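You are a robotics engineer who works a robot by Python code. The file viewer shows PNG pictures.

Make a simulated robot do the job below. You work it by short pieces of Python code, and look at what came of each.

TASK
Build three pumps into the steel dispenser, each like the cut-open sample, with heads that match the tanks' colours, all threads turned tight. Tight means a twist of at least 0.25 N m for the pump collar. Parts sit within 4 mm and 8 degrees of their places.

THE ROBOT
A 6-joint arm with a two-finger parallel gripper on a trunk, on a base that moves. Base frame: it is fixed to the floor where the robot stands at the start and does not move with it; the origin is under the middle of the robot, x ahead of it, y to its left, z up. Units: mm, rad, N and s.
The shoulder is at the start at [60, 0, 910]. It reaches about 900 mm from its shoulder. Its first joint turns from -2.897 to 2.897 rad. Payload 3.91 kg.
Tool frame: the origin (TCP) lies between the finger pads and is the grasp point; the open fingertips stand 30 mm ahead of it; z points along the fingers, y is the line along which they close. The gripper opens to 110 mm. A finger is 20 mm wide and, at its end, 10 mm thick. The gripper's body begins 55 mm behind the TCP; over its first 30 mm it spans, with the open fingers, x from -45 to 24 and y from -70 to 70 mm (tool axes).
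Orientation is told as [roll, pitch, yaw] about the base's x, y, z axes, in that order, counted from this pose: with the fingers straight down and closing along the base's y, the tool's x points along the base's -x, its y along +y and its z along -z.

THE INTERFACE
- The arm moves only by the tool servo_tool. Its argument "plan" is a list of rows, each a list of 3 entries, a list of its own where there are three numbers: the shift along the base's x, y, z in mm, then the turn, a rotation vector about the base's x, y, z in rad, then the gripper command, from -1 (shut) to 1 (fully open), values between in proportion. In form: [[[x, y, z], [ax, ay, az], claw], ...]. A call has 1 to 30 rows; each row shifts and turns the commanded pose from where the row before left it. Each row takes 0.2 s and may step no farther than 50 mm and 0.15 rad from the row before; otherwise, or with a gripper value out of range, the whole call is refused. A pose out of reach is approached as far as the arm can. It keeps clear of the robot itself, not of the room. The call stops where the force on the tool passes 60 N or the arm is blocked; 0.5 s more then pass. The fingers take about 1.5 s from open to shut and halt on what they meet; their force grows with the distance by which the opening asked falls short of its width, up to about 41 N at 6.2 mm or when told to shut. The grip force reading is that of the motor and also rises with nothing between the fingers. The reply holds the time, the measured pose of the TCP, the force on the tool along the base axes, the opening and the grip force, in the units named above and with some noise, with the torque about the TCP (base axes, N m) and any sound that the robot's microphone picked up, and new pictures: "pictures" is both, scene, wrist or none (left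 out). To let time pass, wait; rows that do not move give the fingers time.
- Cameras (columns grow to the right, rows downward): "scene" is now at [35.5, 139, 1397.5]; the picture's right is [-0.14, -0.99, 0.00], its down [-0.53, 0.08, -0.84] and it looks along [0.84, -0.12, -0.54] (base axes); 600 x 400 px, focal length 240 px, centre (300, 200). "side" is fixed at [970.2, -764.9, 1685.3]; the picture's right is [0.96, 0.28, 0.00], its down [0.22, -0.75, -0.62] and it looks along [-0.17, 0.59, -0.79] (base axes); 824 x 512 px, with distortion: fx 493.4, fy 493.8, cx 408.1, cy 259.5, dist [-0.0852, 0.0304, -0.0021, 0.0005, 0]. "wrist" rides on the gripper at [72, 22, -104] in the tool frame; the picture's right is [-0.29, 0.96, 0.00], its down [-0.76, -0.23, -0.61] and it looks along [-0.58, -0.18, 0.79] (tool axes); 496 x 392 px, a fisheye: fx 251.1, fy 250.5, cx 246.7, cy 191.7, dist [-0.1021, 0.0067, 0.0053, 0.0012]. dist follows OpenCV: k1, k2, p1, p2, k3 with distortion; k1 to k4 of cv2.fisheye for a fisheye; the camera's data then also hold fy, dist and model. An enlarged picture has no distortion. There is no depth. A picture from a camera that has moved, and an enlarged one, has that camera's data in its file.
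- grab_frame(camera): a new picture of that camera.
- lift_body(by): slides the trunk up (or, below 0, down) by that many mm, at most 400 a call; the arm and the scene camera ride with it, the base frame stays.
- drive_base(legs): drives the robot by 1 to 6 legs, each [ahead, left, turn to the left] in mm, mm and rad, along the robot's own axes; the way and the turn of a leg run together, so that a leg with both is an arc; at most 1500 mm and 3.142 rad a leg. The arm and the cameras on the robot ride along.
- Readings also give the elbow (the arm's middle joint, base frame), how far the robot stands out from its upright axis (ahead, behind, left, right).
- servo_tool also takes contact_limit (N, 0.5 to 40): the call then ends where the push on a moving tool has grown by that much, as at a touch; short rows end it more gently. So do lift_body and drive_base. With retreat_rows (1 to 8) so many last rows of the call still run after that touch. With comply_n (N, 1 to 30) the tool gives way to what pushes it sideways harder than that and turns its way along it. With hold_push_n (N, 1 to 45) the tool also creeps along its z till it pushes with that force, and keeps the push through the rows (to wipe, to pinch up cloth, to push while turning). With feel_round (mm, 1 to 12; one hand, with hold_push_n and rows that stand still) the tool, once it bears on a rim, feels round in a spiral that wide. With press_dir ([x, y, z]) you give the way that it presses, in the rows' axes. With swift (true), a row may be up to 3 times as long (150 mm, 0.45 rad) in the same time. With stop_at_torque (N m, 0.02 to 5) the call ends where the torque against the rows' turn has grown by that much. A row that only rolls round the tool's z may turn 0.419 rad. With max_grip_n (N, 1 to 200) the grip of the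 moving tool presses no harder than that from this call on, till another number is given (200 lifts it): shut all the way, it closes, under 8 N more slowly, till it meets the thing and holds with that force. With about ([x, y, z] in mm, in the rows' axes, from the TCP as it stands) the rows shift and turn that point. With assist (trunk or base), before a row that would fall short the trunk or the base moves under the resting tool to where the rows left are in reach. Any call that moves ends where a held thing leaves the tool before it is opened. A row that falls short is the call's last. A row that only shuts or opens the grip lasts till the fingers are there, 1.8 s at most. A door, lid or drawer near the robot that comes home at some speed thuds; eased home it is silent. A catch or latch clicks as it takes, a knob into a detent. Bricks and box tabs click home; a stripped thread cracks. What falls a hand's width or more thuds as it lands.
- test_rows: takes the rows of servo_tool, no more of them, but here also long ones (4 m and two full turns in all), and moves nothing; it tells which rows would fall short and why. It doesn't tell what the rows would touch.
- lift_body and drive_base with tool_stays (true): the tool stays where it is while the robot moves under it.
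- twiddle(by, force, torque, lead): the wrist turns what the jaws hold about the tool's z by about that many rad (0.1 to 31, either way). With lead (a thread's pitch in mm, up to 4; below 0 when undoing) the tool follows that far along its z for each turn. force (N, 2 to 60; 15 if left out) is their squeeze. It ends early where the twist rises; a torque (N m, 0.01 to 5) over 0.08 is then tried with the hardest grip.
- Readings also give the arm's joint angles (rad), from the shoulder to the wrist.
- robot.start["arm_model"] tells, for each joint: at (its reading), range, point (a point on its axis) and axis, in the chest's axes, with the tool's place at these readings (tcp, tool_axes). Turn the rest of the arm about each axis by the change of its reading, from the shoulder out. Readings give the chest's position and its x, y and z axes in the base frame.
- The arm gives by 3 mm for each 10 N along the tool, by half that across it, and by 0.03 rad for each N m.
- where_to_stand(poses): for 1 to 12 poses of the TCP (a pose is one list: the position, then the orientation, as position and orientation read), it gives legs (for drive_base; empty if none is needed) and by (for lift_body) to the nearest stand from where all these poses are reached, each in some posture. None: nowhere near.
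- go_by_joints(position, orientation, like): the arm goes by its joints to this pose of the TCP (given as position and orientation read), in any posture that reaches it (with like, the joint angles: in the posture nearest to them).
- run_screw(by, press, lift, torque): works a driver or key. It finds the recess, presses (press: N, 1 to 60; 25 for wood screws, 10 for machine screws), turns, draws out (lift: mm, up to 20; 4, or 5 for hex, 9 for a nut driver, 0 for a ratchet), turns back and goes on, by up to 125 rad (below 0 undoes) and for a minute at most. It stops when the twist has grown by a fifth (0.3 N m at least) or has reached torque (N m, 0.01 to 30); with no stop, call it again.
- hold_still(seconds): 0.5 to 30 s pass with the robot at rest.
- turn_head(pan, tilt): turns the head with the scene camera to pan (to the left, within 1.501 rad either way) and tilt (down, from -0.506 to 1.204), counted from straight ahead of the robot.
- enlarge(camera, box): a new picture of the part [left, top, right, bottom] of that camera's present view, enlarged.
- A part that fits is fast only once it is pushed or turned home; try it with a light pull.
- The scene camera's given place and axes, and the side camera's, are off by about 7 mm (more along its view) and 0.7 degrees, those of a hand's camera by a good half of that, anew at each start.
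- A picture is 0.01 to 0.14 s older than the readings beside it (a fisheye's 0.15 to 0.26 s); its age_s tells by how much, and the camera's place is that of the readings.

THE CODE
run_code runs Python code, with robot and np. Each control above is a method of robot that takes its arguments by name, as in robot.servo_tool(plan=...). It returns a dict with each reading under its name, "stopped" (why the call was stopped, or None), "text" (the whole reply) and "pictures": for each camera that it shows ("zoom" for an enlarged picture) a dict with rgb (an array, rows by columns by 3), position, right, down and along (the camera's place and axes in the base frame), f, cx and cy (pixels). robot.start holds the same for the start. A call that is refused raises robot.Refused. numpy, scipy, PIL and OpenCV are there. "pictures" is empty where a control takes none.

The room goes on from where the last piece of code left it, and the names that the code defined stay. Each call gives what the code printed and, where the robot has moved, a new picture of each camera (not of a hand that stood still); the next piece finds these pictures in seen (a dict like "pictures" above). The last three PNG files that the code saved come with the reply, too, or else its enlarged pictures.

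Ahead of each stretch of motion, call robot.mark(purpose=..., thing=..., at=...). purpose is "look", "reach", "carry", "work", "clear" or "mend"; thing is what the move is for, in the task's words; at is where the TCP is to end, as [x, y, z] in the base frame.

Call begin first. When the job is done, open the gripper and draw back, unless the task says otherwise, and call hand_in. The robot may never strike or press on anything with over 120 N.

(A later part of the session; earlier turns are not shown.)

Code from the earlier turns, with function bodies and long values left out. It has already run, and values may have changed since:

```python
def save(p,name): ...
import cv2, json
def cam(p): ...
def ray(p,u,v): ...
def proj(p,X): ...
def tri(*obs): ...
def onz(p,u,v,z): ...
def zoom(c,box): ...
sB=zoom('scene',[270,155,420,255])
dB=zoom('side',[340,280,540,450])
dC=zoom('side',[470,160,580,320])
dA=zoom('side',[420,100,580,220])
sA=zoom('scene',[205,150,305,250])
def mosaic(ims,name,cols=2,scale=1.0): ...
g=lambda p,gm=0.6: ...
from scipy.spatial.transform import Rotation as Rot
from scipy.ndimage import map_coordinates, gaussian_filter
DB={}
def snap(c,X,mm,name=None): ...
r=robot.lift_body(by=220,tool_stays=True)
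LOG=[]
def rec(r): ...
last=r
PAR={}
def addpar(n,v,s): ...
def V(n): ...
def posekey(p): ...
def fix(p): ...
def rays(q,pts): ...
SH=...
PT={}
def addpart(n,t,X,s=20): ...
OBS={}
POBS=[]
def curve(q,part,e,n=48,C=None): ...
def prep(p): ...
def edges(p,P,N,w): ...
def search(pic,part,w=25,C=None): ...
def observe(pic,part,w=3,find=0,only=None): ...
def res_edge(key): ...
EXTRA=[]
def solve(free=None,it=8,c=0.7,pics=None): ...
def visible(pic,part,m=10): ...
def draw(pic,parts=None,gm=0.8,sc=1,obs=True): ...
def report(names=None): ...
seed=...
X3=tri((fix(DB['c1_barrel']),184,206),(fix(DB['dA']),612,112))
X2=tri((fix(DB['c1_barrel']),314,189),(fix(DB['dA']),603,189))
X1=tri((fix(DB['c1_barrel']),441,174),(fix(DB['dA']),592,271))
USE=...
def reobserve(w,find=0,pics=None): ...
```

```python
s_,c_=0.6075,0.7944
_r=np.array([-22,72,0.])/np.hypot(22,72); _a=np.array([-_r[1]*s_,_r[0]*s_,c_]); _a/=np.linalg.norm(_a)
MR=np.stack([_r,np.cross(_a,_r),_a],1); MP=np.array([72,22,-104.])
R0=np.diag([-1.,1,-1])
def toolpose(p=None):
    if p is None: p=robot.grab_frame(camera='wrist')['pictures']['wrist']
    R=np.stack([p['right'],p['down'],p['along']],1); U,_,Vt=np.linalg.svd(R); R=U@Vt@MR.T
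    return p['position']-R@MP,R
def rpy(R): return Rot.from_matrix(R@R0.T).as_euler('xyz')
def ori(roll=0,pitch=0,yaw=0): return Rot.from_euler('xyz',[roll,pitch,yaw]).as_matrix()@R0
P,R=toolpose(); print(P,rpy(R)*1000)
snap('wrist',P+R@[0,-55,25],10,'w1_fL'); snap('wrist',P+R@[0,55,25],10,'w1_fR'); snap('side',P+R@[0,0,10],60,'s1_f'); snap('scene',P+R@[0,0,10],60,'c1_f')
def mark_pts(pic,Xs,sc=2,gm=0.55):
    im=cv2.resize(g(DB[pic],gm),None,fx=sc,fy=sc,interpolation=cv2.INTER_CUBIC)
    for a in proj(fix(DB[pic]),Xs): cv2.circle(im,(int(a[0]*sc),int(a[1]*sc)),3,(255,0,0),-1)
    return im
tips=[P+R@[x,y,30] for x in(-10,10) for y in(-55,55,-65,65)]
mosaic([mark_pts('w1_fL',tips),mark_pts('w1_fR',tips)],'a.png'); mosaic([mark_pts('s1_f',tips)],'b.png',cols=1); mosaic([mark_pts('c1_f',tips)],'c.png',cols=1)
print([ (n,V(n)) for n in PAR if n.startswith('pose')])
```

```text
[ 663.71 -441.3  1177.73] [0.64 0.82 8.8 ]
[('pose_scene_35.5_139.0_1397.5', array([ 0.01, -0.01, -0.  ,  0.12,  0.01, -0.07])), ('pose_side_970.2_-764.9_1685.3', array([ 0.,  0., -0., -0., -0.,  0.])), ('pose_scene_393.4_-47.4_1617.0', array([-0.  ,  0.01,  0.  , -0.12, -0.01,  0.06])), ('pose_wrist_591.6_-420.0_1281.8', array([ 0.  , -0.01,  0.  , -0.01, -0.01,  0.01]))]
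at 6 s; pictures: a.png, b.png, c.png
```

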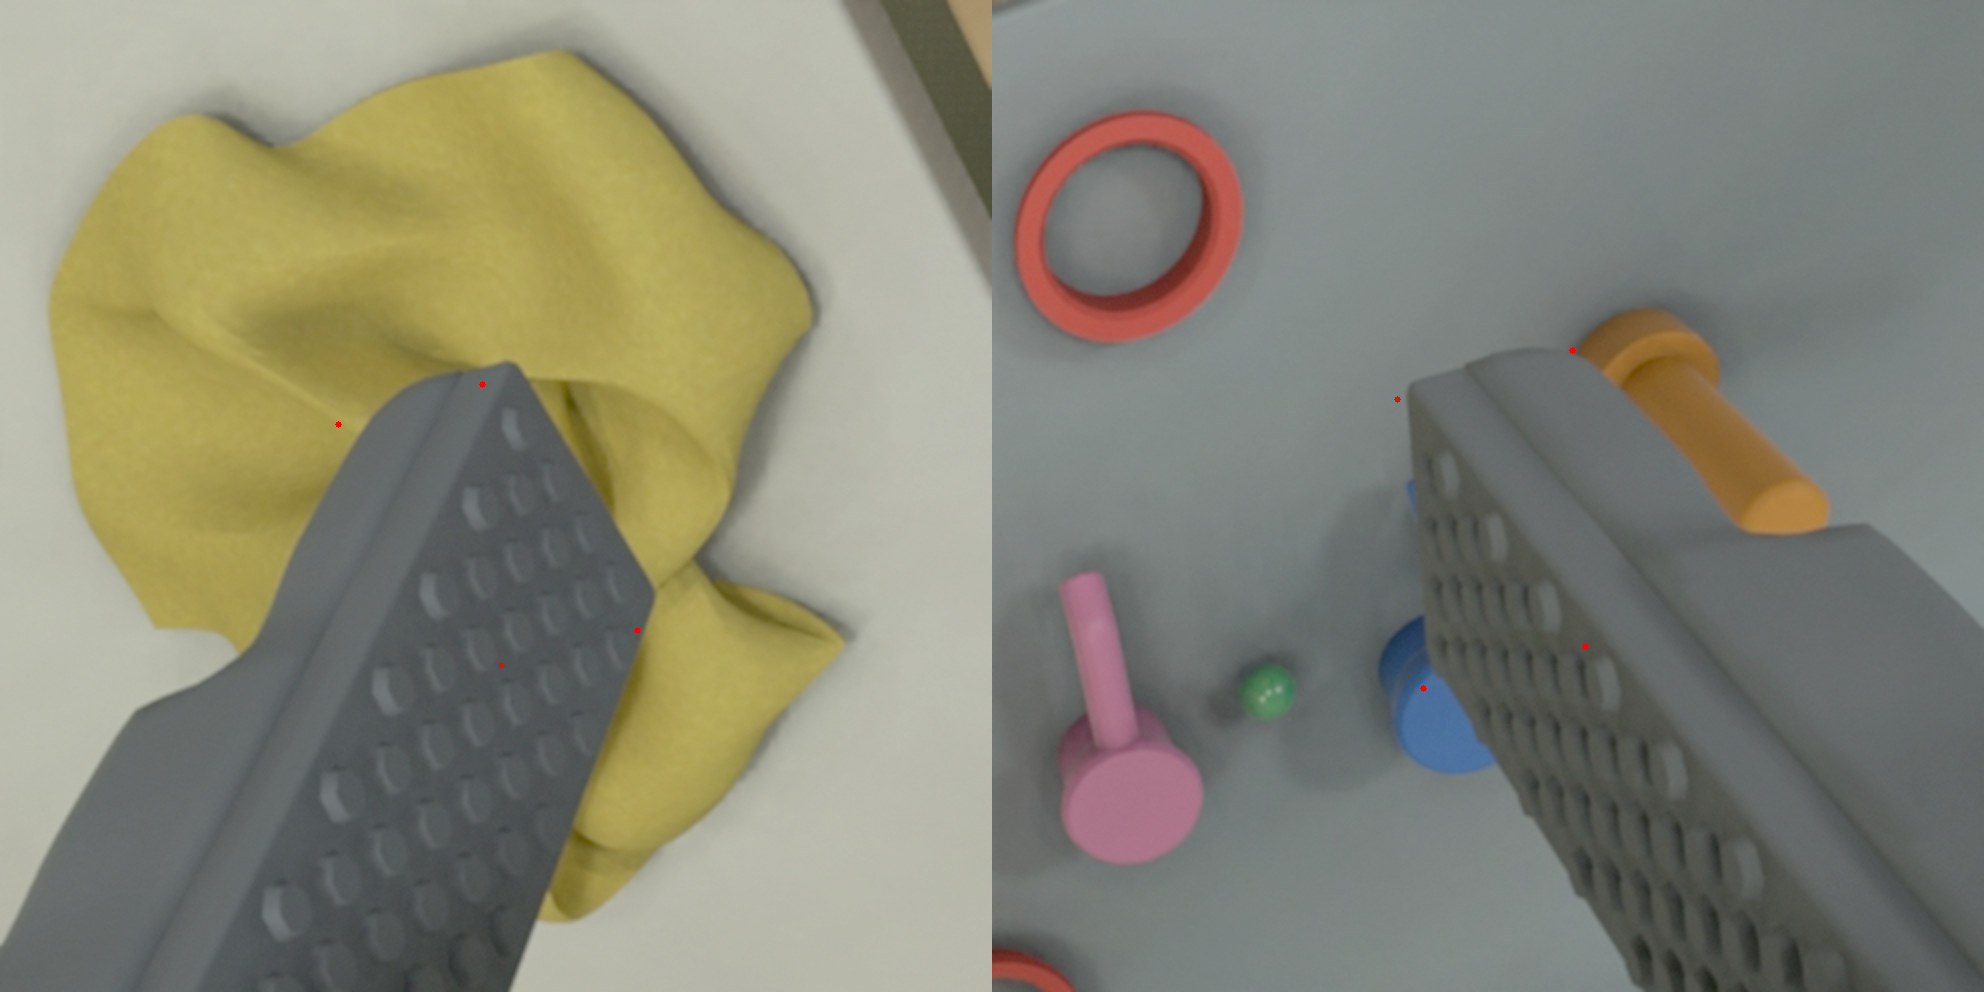

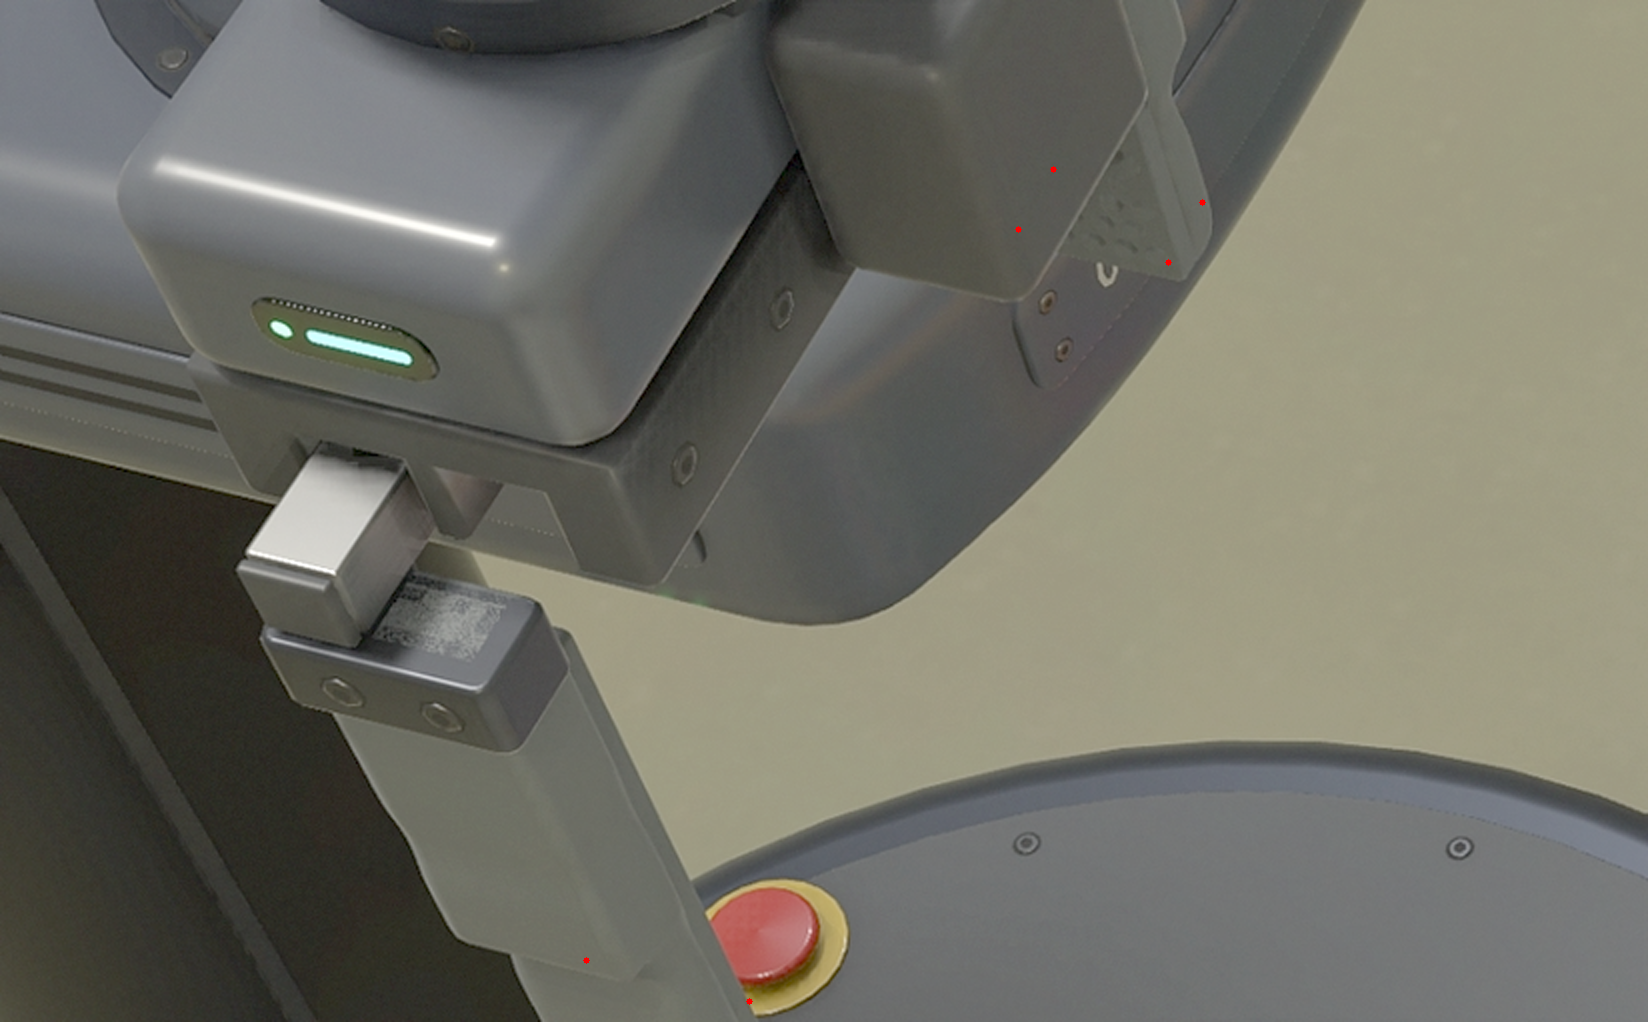

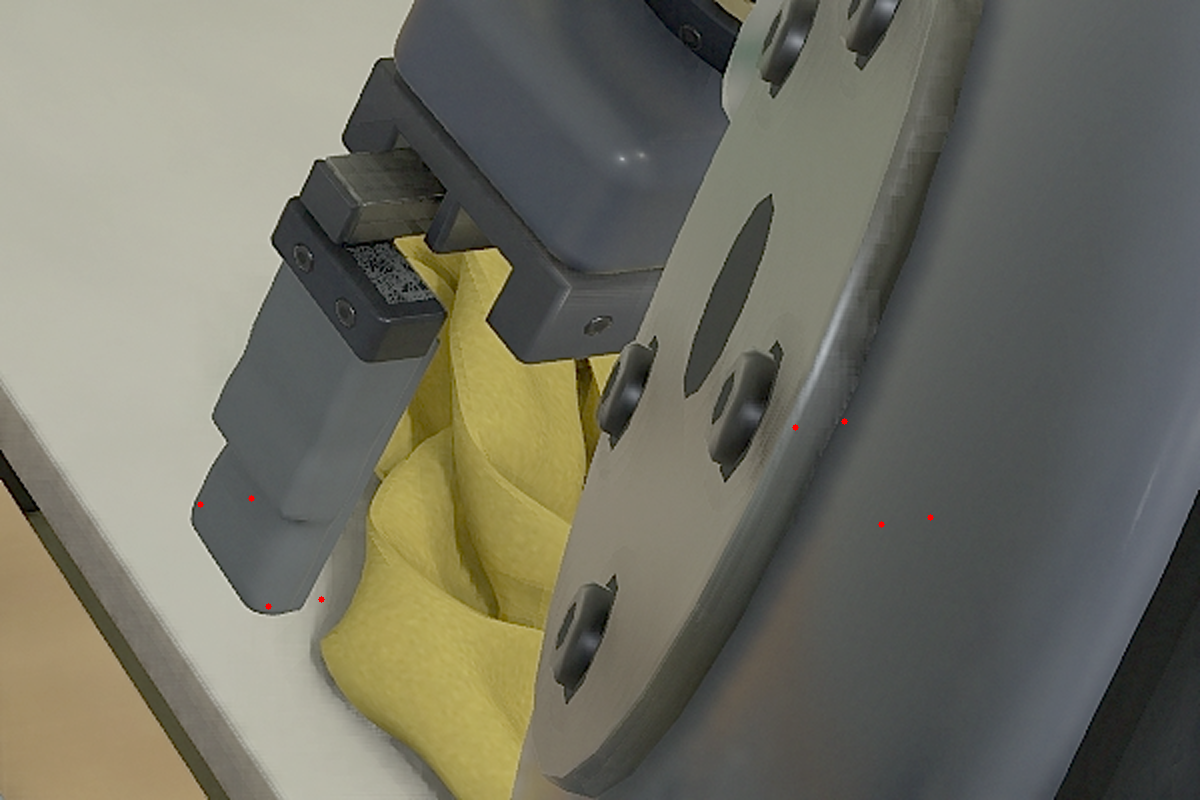

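```python
addpar('tip',[9.5,0.3,30],[0.5,0.4,0.3])
def addtip(pic,P,R,op,sx,sy,u,v,sg):
    def f():
        hw,s,z=V('tip'); return (proj(fix(DB[pic]),P+R@[sx*hw,sy*(op/2+s),z])[0]-[u,v])/sg
    EXTRA.append((f,['cam_'+DB[pic]['cam'],'tip']))
EXTRA[:]=[]
addtip('w1_fL',P,R,110,1,-1,513/2,361/2,1.5); addtip('w1_fL',P,R,110,-1,-1,655/2,594/2,1.5); addtip('w1_fR',P,R,110,1,1,416/2,385/2,1.5); addtip('w1_fR',P,R,110,-1,1,436/2,650/2,2)
addtip('s1_f',P,R,110,-1,1,1181/2,279/2,1.5); addtip('c1_f',P,R,110,1,1,300/2,611/2,2)
solve(it=4); report(['cam_scene','cam_side','cam_wrist','tip','seal_R','seal_t','neck_R','neck_ri']+list(PT)); print([f() for f,_ in EXTRA])

def claw(op): return float(np.clip(op/55-1,-1,1))
GR=[1.0]
def rows_for(way,step=40,rstep=0.13,start=None,ease=True):
    """way: list of (position, R or None, opening or None); rounded corners, even speed"""
    P,R=start or toolpose(); rows=[]; c=GR[0]
    for k,(X,R2,op) in enumerate(way):
        X=np.array(X,float); R2=R if R2 is None else R2; c2=c if op is None else claw(op)
        rv=Rot.from_matrix(R2@R.T).as_rotvec(); n=int(max(1,np.ceil(np.linalg.norm(X-P)/step),np.ceil(np.linalg.norm(rv)/rstep)))
        for i in range(n): rows.append([((X-P)/n).tolist(),(rv/n).tolist(),c2])
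        P,R,c=X,R2,c2
    return rows
def show(r):
    P,R=toolpose(); print('t',r['clock'],'stop',r['stopped'],'P',P,'rpy',np.round(rpy(R),3).tolist(),'F',r['force'],'T',r['wrist_torque'],'op',r['opening'],r['grip_force'],'q',np.round(r['joint angles'],2).tolist())
    known=('clock','position','orientation','force:','wrist_torque','opening','grip_force','joint angles','elbow','trunk travel','robot x','stands out','chest','head pan')
    for l in r['text'].split('\n'):
        if not l.startswith(known): print('   >>',l)
def run(rows,**kw):
    global last
    for i in range(0,len(rows),30):
        last=rec(robot.servo_tool(plan=rows[i:i+30],**kw)); GR[0]=rows[i:i+30][-1][2]
        if last['stopped']: break
    show(last); return last
def move(way,step=40,rstep=0.13,**kw): return run(rows_for(way,step,rstep),**kw)
def grip(op,**kw): return run([[[0,0,0],[0,0,0],claw(op)]],**kw)
```

```text
cam_scene [ 2.98 -4.98 -5.59  6.55 -8.68 -7.92] +- [1.23 0.75 0.95 0.96 1.71 1.04]
cam_side [ 0.52 -0.73 -7.16 -1.62 -2.76  4.58] +- [1.09 0.97 0.88 1.43 1.22 1.59]
cam_wrist [-0.71 -1.68 -2.18 -3.88 -4.91  3.5 ] +- [0.34 0.29 0.56 1.18 1.9  0.91]
tip [ 9.47  0.65 30.05] +- [0.11 0.2  0.3 ]
seal_R [22.2] +- [0.04]
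seal_t [-4.01] +- [0.14]
neck_R [22.09] +- [0.06]
neck_ri [19.75] +- [0.06]
seal1 [ 900.7  -243.51  819.33] +- [0.48 0.72 0.77]
seal2 [ 763.84 -353.09  819.74] +- [0.44 0.57 0.65]
seal3 [ 955.25 -414.04  819.51] +- [0.54 0.75 0.7 ]
neckY [1005.93   51.18  944.49] +- [0.67 0.79 1.09]
neckB [1010.77  -43.57  944.65] +- [0.59 0.75 0.98]
neckP [1015.57 -138.32  944.76] +- [0.53 0.72 0.88]
ballR [ 879.88 -336.9   813.85] +- [0.48 0.69 0.69]
ballL [893.7  362.04 812.8 ] +- [1.   0.98 1.48]
headY [ 891.53 -447.33  833.46] +- [0.52 0.68 0.66]
headP [ 889.15 -372.52  833.37] +- [0.48 0.68 0.68]
headB [ 886.9  -297.53  833.22] +- [0.47 0.69 0.74]
col1 [1032.04 -253.87  827.95] +- [0.56 0.85 0.85]
col2 [1020.39 -339.53  828.08] +- [0.56 0.83 0.78]
col3 [1035.8  -419.11  828.15] +- [0.66 0.85 0.78]
bar1 [1027.02  176.62  921.55] +- [0.81 0.92 1.32]
bar2 [1024.7   251.53  921.38] +- [0.9  0.96 1.42]
bar3 [1022.37  326.48  921.2 ] +- [0.98 1.02 1.53]
[array([0.23, 0.47]), array([-0.01, -0.52]), array([-0.6 , -0.45]), array([0.39, 0.66]), array([ 0.03, -0.6 ]), array([ 0.4 , -0.19])]
at 6 s; pictures: none, as the robot has not moved
```

```python
def path_rows(way,R2=None,op=None,rad=35,vmax=46,turn=(0,1),op_at=0.0,start=None,v0=18,v1=12):
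    """smooth path through the way points (corners rounded); the hand turns over the share 'turn' of the way"""
    P,R=start or toolpose(); pts=[np.array(P,float)]+[np.array(w,float) for w in way]; R2=R if R2 is None else R2
    poly=[pts[0]]
    for i in range(1,len(pts)-1):
        a,b,c=pts[i-1],pts[i],pts[i+1]; la,lc=np.linalg.norm(a-b),np.linalg.norm(c-b); d=min(rad,la*0.5,lc*0.5)
        p0=b+(a-b)/la*d; p2=b+(c-b)/lc*d
        for t in np.linspace(0,1,9): poly.append((1-t)**2*p0+2*t*(1-t)*b+t*t*p2)
    poly.append(pts[-1]); poly=np.array(poly); s=np.r_[0,np.cumsum(np.linalg.norm(np.diff(poly,axis=0),axis=1)+1e-9)]; L=s[-1]
    rv=Rot.from_matrix(R2@R.T).as_rotvec() if not isinstance(R2,tuple) else np.array(R2); ang=np.linalg.norm(rv)
    ss=np.linspace(0,L,400); fr=np.clip((ss/L-turn[0])/(turn[1]-turn[0]),0,1)
    v=np.minimum(vmax,np.minimum(np.sqrt(v0**2+2*14*ss),np.sqrt(v1**2+2*10*(L-ss))))
    dt=np.maximum(np.diff(ss)/v[1:],np.diff(fr)*ang/0.14); T=np.r_[0,np.cumsum(dt)]; n=max(1,int(np.ceil(T[-1]-0.05)))
    si=np.interp(np.linspace(0,T[-1],n+1),T,ss); X=np.stack([np.interp(si,s,poly[:,k]) for k in range(3)],1); f=np.interp(si,ss,fr)
    return [[(X[i+1]-X[i]).tolist(),(rv*(f[i+1]-f[i])).tolist(),(claw(op) if op is not None and si[i+1]/L>=op_at else GR[0])] for i in range(n)]
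def go(way,R2=None,op=None,kw={},**k): return run(path_rows(way,R2,op,**k),**kw)
def wsnap(name,X,mm=70): return snap('wrist',X,mm,name)
S=V('seal2').copy()
robot.mark(purpose='reach',thing='seal',at=[S[0],S[1],S[2]-4.7+30])
rows=path_rows([[S[0],S[1],S[2]+130],[S[0],S[1],S[2]+30+18]],ori(),op=60,rad=80)
print(len(rows),robot.test_rows(plan=rows)['text'])
run(rows,max_grip_n=10)
wsnap('w2_seal2',S,60); USE['w2_seal2']=['seal2']
mosaic([draw('w2_seal2',['seal2'],sc=2)],'a.png',cols=1)
```

```text
10 every row is in reach
t 8.9 stop None P [ 765.57 -352.73  867.56] rpy [-0.003, -0.004, 0.002] F [-0.2, 0.4, 0.3] T [-0.03, 0.01, 0.0] op 75.4 0.1 q [0.45, 0.87, 0.0, 1.8, -0.0, 0.46, -0.44]
   >> joints allow a turn about the tool's z of: [3.316, -2.443]
at 9 s; pictures: scene, wrist, side, a.png
```

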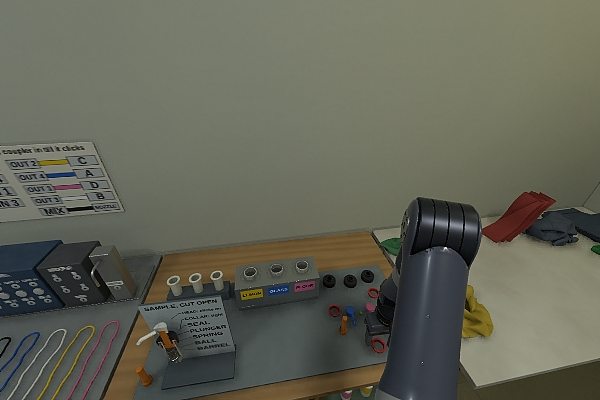

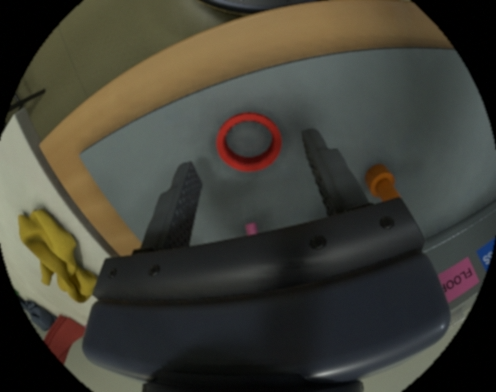

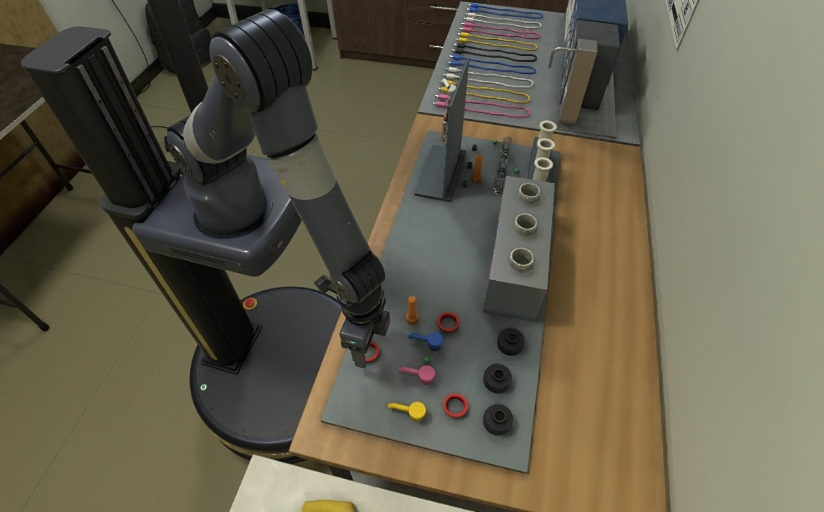

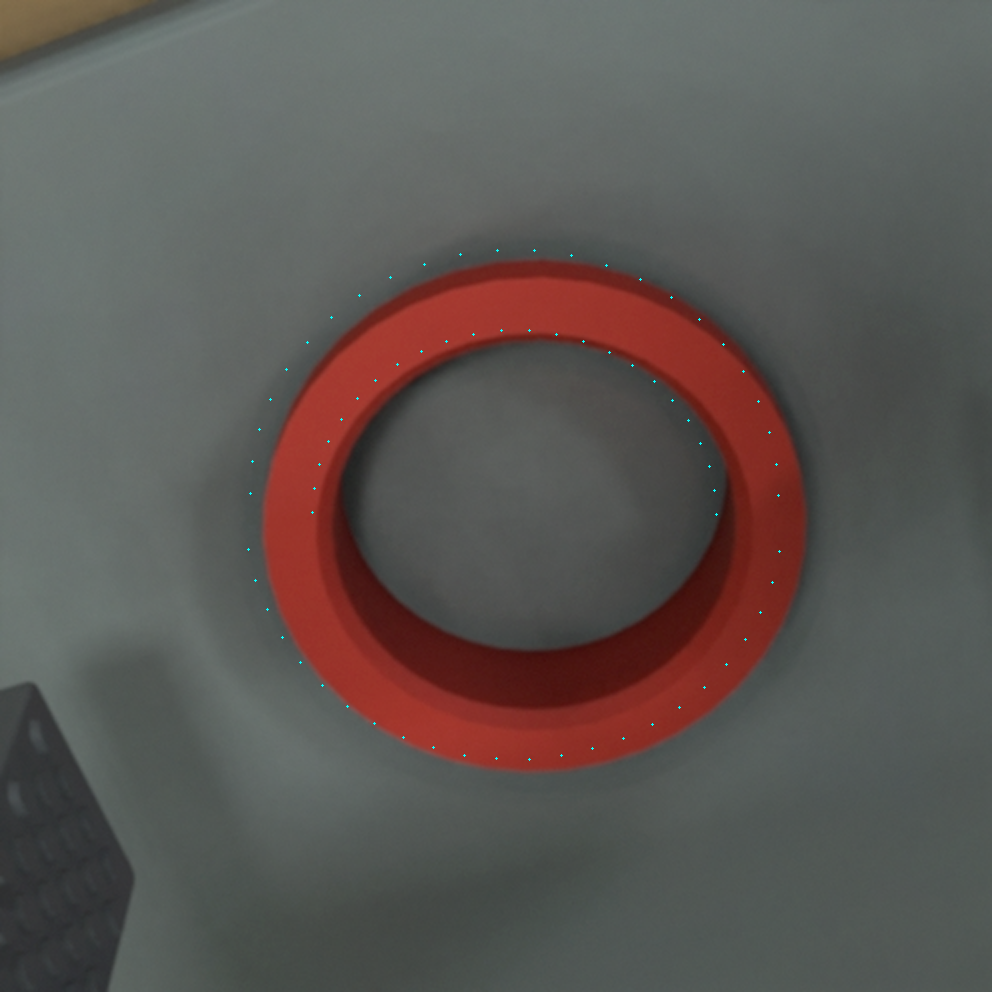

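```python
print(cam(DB['w2_seal2']))
wsnap('w2_seal2',S,60); print(cam(DB['w2_seal2'])); P,R=toolpose(); print(P,rpy(R)*1000, last['position'],last['orientation'],last['chest position'],last['chest axes'])
print(search('w2_seal2','seal2',25))
wsnap('w2_fL',P+R@[0,-30,25],10); wsnap('w2_fR',P+R@[0,30,25],10); snap('side',P+R@[0,0,10],60,'s2_f'); snap('scene',P+R@[0,0,10],60,'c2_f')
tips=[P+R@[x,y,30] for x in(-9.5,9.5) for y in(-30.65,30.65)]
mosaic([mark_pts('w2_fL',tips),mark_pts('w2_fR',tips)],'a.png'); mosaic([mark_pts('s2_f',tips)],'b.png',cols=1); mosaic([mark_pts('c2_f',tips)],'c.png',cols=1)
```

```text
{'position': array([ 693.3, -330.2,  972.4]), 'right': array([ 0.29,  0.96, -0.  ]), 'down': array([ 0.76, -0.23,  0.61]), 'along': array([ 0.58, -0.18, -0.79]), 'f': 1015.8, 'cx': 255.8, 'cy': 465.7, 'age_s': 0.204, 'cam': 'wrist'}
{'position': array([ 693. , -330. ,  971.9]), 'right': array([ 0.29,  0.96, -0.  ]), 'down': array([ 0.76, -0.23,  0.61]), 'along': array([ 0.58, -0.18, -0.79]), 'f': 1015.8, 'cx': 255.8, 'cy': 465.7, 'age_s': 0.225, 'cam': 'wrist'}
[ 765.01 -352.02  867.91] [-1.82  0.44  2.3 ] [766.3, -352.3, 867.7] [-0.002, -0.004, -0.002] [360.4, -186.3, 1128.5] [[1.0, 0.0064, -0.0007], [-0.0064, 1.0, 0.0], [0.0007, 0.0, 1.0]]
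[10. -3.]
at 10 s; pictures: a.png, b.png, c.png
```

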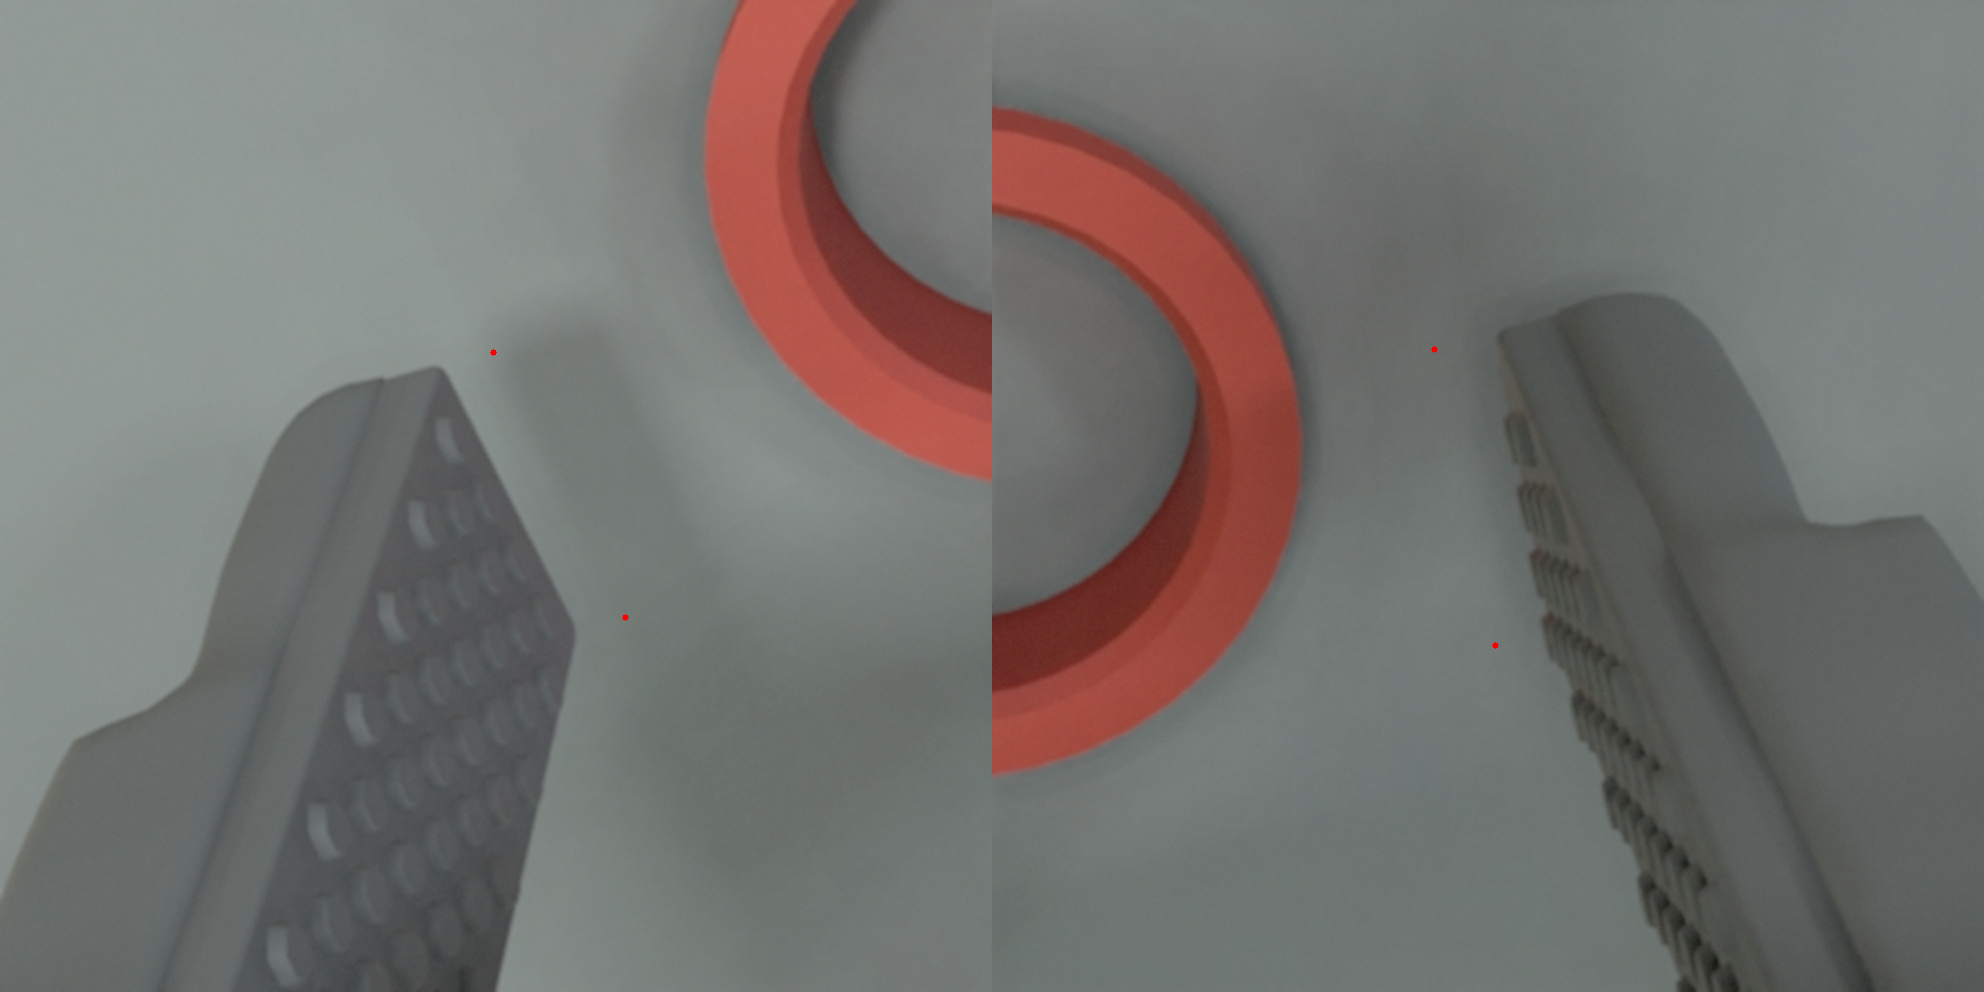

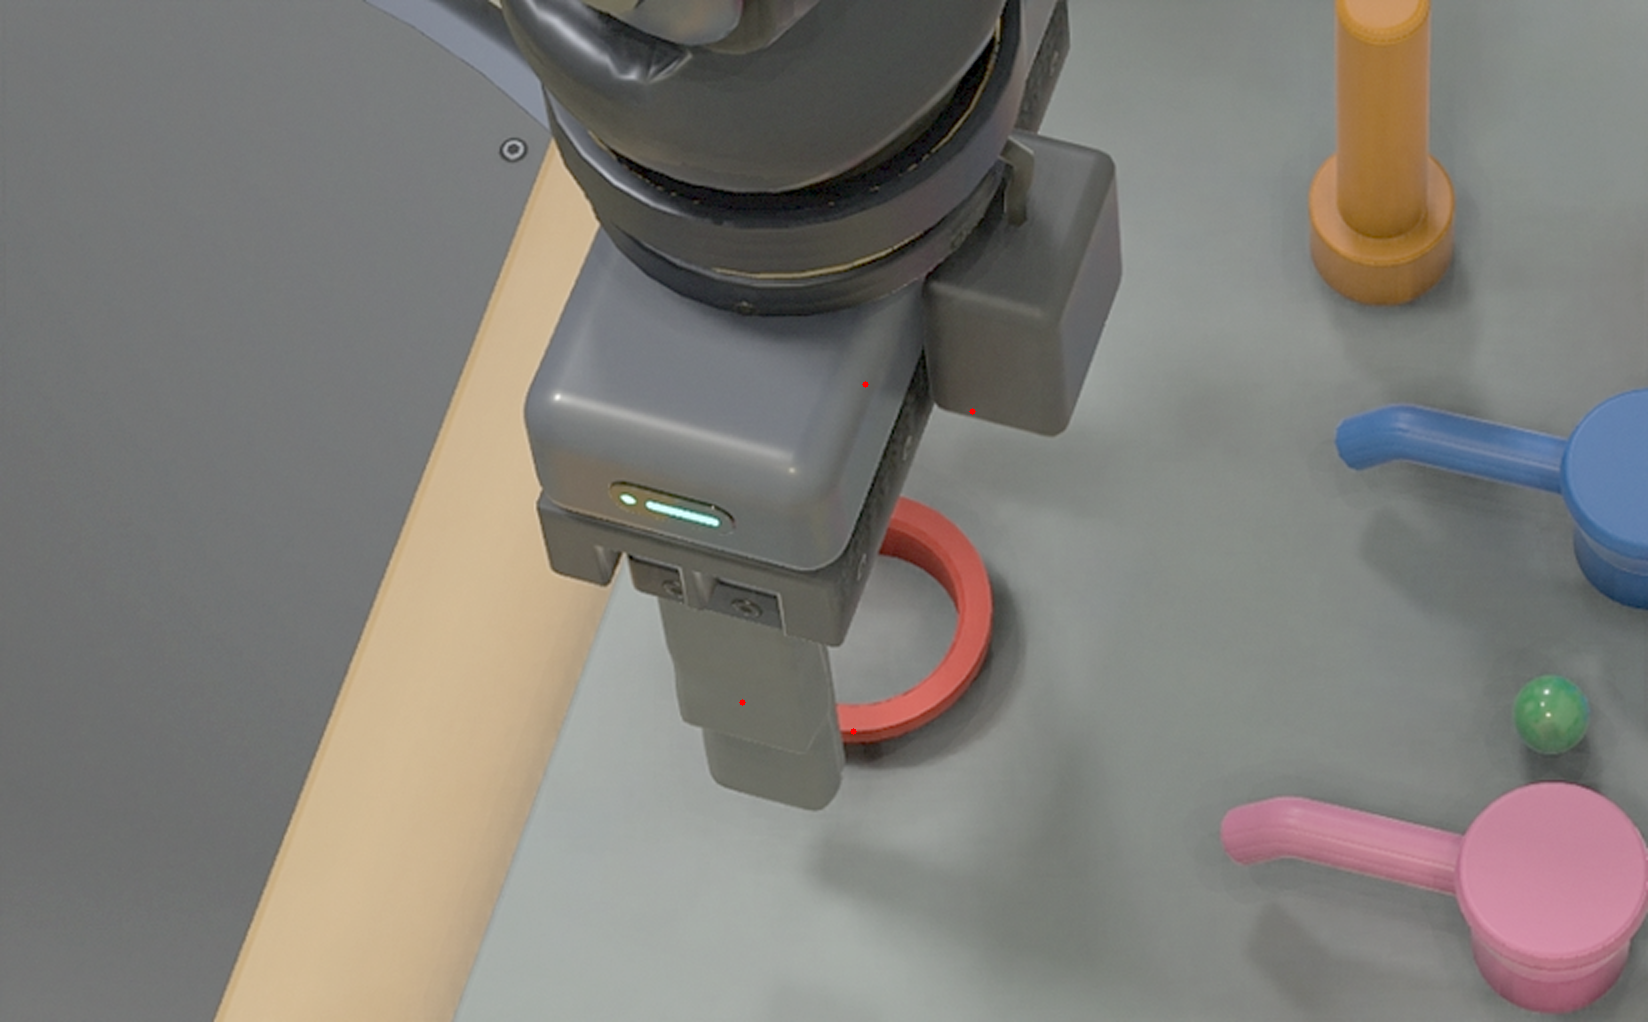

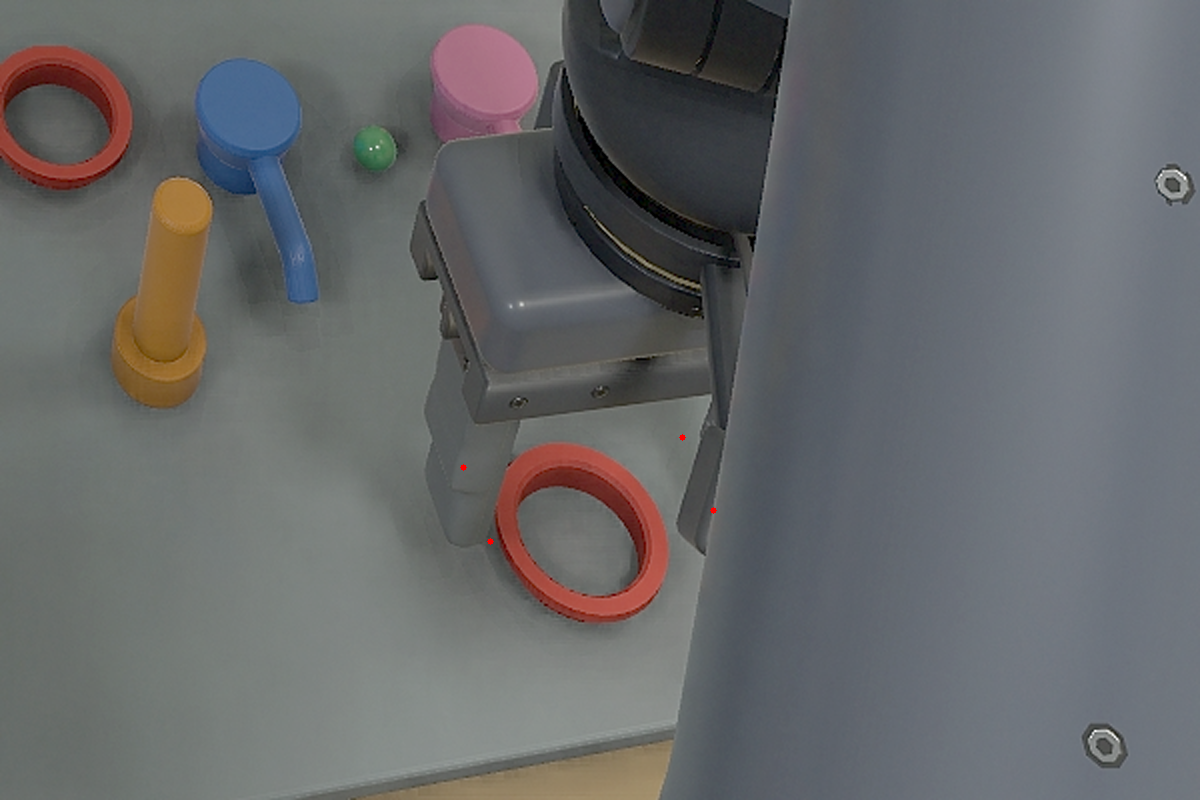

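```python
mosaic([draw('w2_seal2',['seal2'],sc=2)],'a.png',cols=1)
print(cam(seen['wrist']))
np.set_printoptions(precision=4,suppress=True,linewidth=170)
AM=robot.start['arm_model']
def fk(q,cp,ca):
    T=np.eye(4); pts=[]
    for i in range(7):
        a=np.array(AM['axis'][i],float); p=np.array(AM['point'][i],float)
        pts.append(T[:3,:3]@p+T[:3,3])
        if np.linalg.norm(a)<.5: continue
        Rr=Rot.from_rotvec(a/np.linalg.norm(a)*(q[i]-AM['at'][i])).as_matrix(); M=np.eye(4); M[:3,:3]=Rr; M[:3,3]=p-Rr@p; T=T@M
    C=np.array(ca).T
    return np.array(cp)+C@(T[:3,:3]@AM['tcp']+T[:3,3]), C@T[:3,:3]@np.array(AM['tool_axes']).T, [np.array(cp)+C@p for p in pts]
for L in [robot.start]+LOG:
    Pq,Rq,_=fk(L['joint angles'],L['chest position'],L['chest axes']); print(L['joint angles'],Pq,rpy(Rq),L['position'],L['orientation'])
np.set_printoptions(precision=2,suppress=True,linewidth=170)
```

```text
{'position': array([ 693.3, -330.2,  972.3]), 'right': array([ 0.29,  0.96, -0.  ]), 'down': array([ 0.76, -0.23,  0.61]), 'along': array([ 0.58, -0.18, -0.79]), 'f': 251.1, 'cx': 246.7, 'cy': 191.7, 'fy': 250.5, 'dist': array([-0.1 ,  0.01,  0.01,  0.  ]), 'model': 'fisheye', 'age_s': 0.224}
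[0.808, 0.178, 0.0, 0.97, 0.0, 1.993, -0.808] [ 305.3521 -256.3206 1178.4718] [-0.0006 -0.0004  0.0001] [304.6, -255.7, 1178.2] [0.0, 0.0, 0.001]
[0.81, 0.178, 0.0, 1.635, 0.0, 1.33, -0.808] [ 664.2221 -442.2187 1177.6842] [0.0009 0.0009 0.0045] [664.0, -439.4, 1178.8] [-0.002, 0.001, 0.007]
[0.452, 0.871, 0.0, 1.803, -0.002, 0.463, -0.445] [ 767.3637 -351.9314  867.4577] [-0.0029 -0.0033  0.0013] [766.3, -352.3, 867.7] [-0.002, -0.004, -0.002]
at 10 s; pictures: a.png
```

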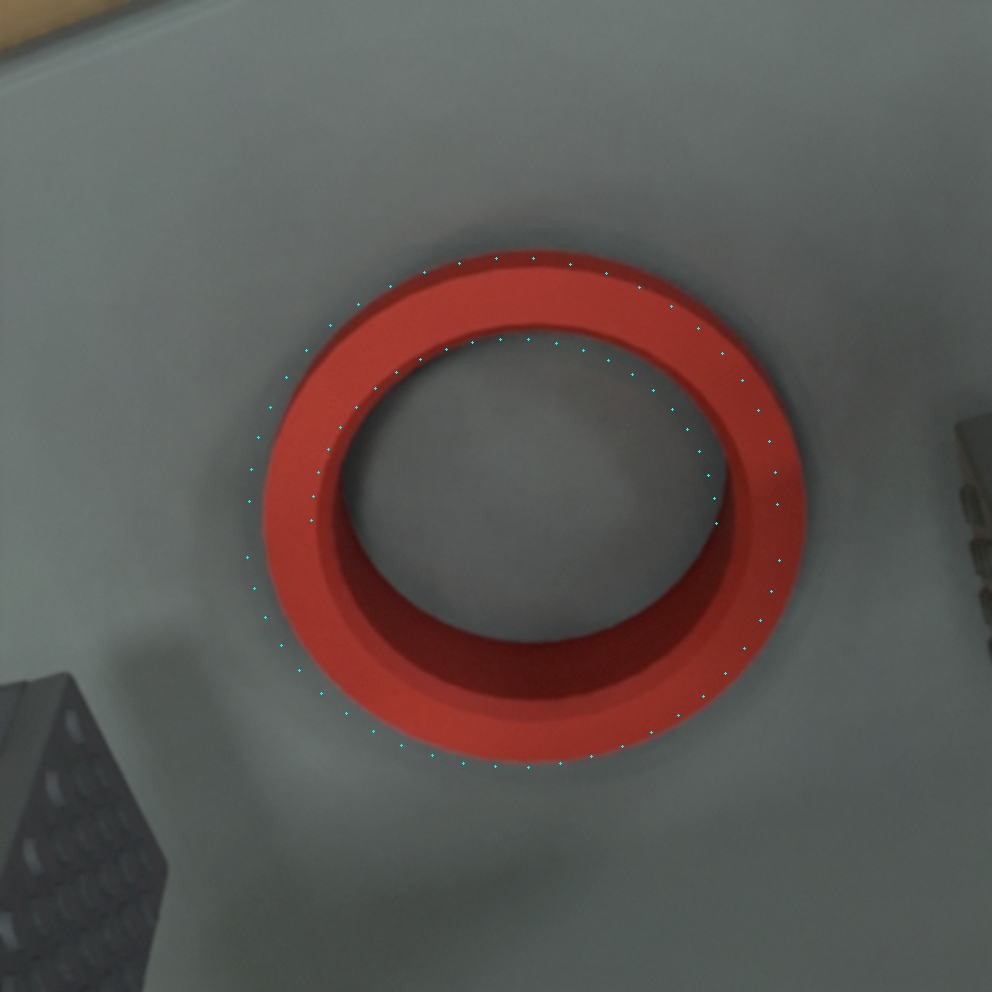

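```python
def posekey(p):
    k='pose_'+p['cam']+'_'+'_'.join('%.1f'%x for x in p['position'])
    if k not in PAR: addpar(k,np.zeros(6),{'side':[1e-3]*6,'scene':[.7,.7,.5,.7,.7,.7],'wrist':[.8,.8,.8,2.5,2.5,2.5]}[p['cam']])
    return k
for k in PAR:
    if k.startswith('pose_scene'): PAR[k]['s']=np.array([.7,.7,.5,.7,.7,.7])
    if k.startswith('pose_wrist'): PAR[k]['s']=np.array([.8,.8,.8,2.5,2.5,2.5])
def truetool(wp):
    """tool pose with the fitted pose noise of that wrist picture"""
    R=np.stack([wp['right'],wp['down'],wp['along']],1); U,_,Vt=np.linalg.svd(R); R=U@Vt; c=V(posekey(wp))
    o=wp['position']+R@c[:3]; Rt=R@Rot.from_rotvec(c[3:]/1000).as_matrix()@MR.T
    return o-Rt@MP,Rt
def addtip(pic,wpic,op,sx,sy,u,v,sg):
    def f():
        hw,s,z=V('tip'); P,R=truetool(DB[wpic]); return (proj(fix(DB[pic]),P+R@[sx*hw,sy*(V(op)[0]/2+s),z])[0]-[u,v])/sg
    EXTRA.append((f,['cam_'+DB[pic]['cam'],'tip',op,posekey(DB[wpic]),posekey(DB[pic])]))
addpar('op1',110,.05); addpar('op2',66.4,3)
EXTRA[:]=[]
for a in [('w1_fL',1,-1,513/2,361/2,1.5),('w1_fL',-1,-1,655/2,594/2,1.5),('w1_fR',1,1,416/2,385/2,1.5),('w1_fR',-1,1,436/2,650/2,2),('s1_f',-1,1,1181/2,279/2,1.5),('c1_f',1,1,300/2,611/2,2)]: addtip(a[0],'w1_fL','op1',*a[1:])
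for a in [('w2_fL',1,-1,441/2,366/2,1.5),('w2_fL',-1,-1,577/2,633/2,1.5),('w2_fR',1,1,506/2,332/2,1.5)]: addtip(a[0],'w2_fL','op2',*a[1:])
observe('w2_seal2','seal2',4,20); solve(it=6); observe('w2_seal2','seal2',2); solve(it=4)
report(['cam_scene','cam_side','cam_wrist','tip','op2','seal_R','seal_t','seal_ri','seal_c','neck_R','seal1','seal2','neckY','neckP']+[k for k in PAR if k.startswith('pose')]); print([f() for f,_ in EXTRA])
print([np.round([res_edge(k).mean(),res_edge(k).std()],2) for k in OBS if k[1]=='seal2'])
P,R=truetool(DB['w2_fL']); print(P,rpy(R)*1000)
tips=[P+R@[x,y*(V('op2')[0]/2+V('tip')[1]),30] for x in(-9.5,9.5) for y in(-1,1)]
a=mark_pts('s2_f',tips,4)[1200:1800,1300:2000]; b=mark_pts('c2_f',tips,4)[700:1300,700:1400]
mosaic([a,b],'a.png')
```

```text
cam_scene [  4.16  -4.83  -5.33   6.43 -10.58  -7.29] +- [1.75 1.32 1.72 1.33 2.02 1.51]
cam_side [ 0.67 -0.14 -5.57 -0.17 -3.15  3.24] +- [1.51 1.3  1.67 1.35 1.65 1.94]
cam_wrist [-1.23 -1.62 -1.76 -3.04 -2.12  3.55] +- [0.43 0.43 0.57 2.47 2.55 1.42]
tip [ 9.5   0.48 30.04] +- [0.08 0.2  0.3 ]
op2 [66.67] +- [0.3]
seal_R [22.18] +- [0.05]
seal_t [-3.97] +- [0.14]
seal_ri [16.76] +- [0.05]
seal_c [-1.37] +- [0.12]
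neck_R [22.07] +- [0.07]
seal1 [ 900.2  -242.41  819.66] +- [0.81 0.83 0.91]
seal2 [ 763.66 -352.01  819.88] +- [0.69 0.69 0.85]
neckY [1004.9    51.85  945.13] +- [1.2  1.19 1.08]
neckP [1014.77 -137.4   945.11] +- [0.97 1.   0.94]
pose_scene_35.5_139.0_1397.5 [ 0.19 -0.18 -0.06  0.32  0.05 -0.1 ] +- [0.63 0.62 0.45 0.57 0.57 0.52]
pose_side_970.2_-764.9_1685.3 [ 0. -0. -0. -0. -0.  0.] +- [0. 0. 0. 0. 0. 0.]
pose_scene_393.4_-47.4_1617.0 [-0.15  0.13  0.05 -0.3  -0.08  0.08] +- [0.63 0.62 0.45 0.57 0.58 0.52]
pose_wrist_591.6_-420.0_1281.8 [ 0.7  -0.38  0.08 -0.47 -0.69 -0.11] +- [0.66 0.64 0.64 2.12 2.1  1.85]
pose_wrist_693.3_-330.2_972.4 [0. 0. 0. 0. 0. 0.] +- [0.8 0.8 0.8 2.5 2.5 2.5]
pose_wrist_693.0_-330.0_971.9 [-0.66  0.14  0.13  0.1  -0.43  0.35] +- [0.66 0.65 0.64 2.25 2.29 2.44]
pose_scene_394.3_-47.5_1616.9 [0. 0. 0. 0. 0. 0.] +- [0.7 0.7 0.5 0.7 0.7 0.7]
[array([0.31, 0.23]), array([ 0.23, -0.2 ]), array([-0.22, -0.48]), array([0.56, 0.98]), array([ 0.18, -0.54]), array([ 0.43, -0.12]), array([0.04, 0.34]), array([-0.46, -0.54]), array([-0.35, -0.09])]
[array([-0.23,  0.11]), array([0.12, 0.34]), array([-0.27,  0.42]), array([0.1 , 0.12]), array([-0.12,  0.4 ]), array([-0.05,  0.29]), array([0.07, 0.14]), array([-0.06,  0.49]), array([0.01, 0.42]), array([0.11, 0.13]), array([-0.16,  0.69]), array([0.22, 0.4 ]), array([0.06, 0.21]), array([-0.43,  0.38]), array([0.26, 0.37]), array([0.06, 0.21]), array([0.06, 0.7 ]), array([-0.09,  0.44])]
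[ 764.97 -352.75  867.88] [-1.91  0.57  1.76]
at 10 s; pictures: a.png
```

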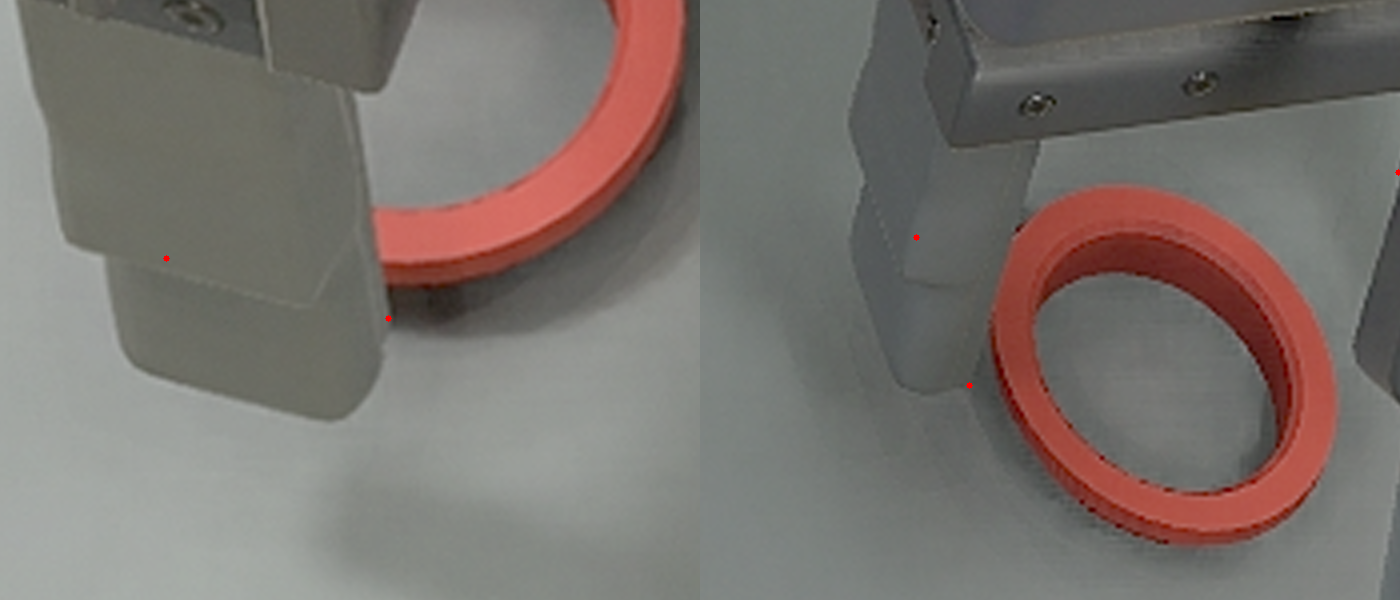

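```python
def shift(d,op=None,n=None,rv=(0,0,0),step=12,**kw):
    d=np.array(d,float); n=n or int(max(1,np.ceil(np.linalg.norm(d)/step)))
    return run([[(d/n).tolist(),(np.array(rv)/n).tolist(),GR[0] if op is None else claw(op)]]*n,**kw)
P,R=truetool(DB['w2_fL']); T=V('seal2')+[0,0,-4.7+30]
robot.mark(purpose='reach',thing='seal',at=T.tolist())
shift(T-P,op=54,n=3,max_grip_n=200)
grip(0,max_grip_n=15)
def toolcam(p):
    """the wrist picture's camera in the tool frame"""
    c=V('cam_wrist'); R=MR@Rot.from_rotvec(c[3:]/1000).as_matrix()
    return dict(f=p['f'],cx=p['cx'],cy=p['cy'],position=MP+MR@c[:3],right=R[:,0],down=R[:,1],along=R[:,2])
P,R=toolpose(); wsnap('w3_seal2',V('seal2'),60)
mosaic([draw('w3_seal2',['seal2'],sc=2)],'a.png',cols=1)
```

```text
t 10.7 stop None P [ 765.42 -352.42  844.12] rpy [-0.002, 0.0, 0.002] F [1.2, 0.3, 0.2] T [0.04, 0.0, 0.01] op 54.2 0.0 q [0.45, 0.94, 0.0, 1.79, -0.0, 0.42, -0.44]
   >> joints allow a turn about the tool's z of: [3.491, -2.443]
t 12.2 stop None P [ 765.33 -352.7   844.19] rpy [-0.001, -0.001, 0.002] F [0.6, 0.9, 0.4] T [0.08, 0.0, -0.04] op 42.7 12.3 q [0.46, 0.94, 0.0, 1.79, -0.0, 0.41, -0.44]
   >> mean force: [-0.26, -0.07, 0.16]
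   >> joints allow a turn about the tool's z of: [3.491, -2.443]
at 12 s; pictures: scene, wrist, side, a.png
```

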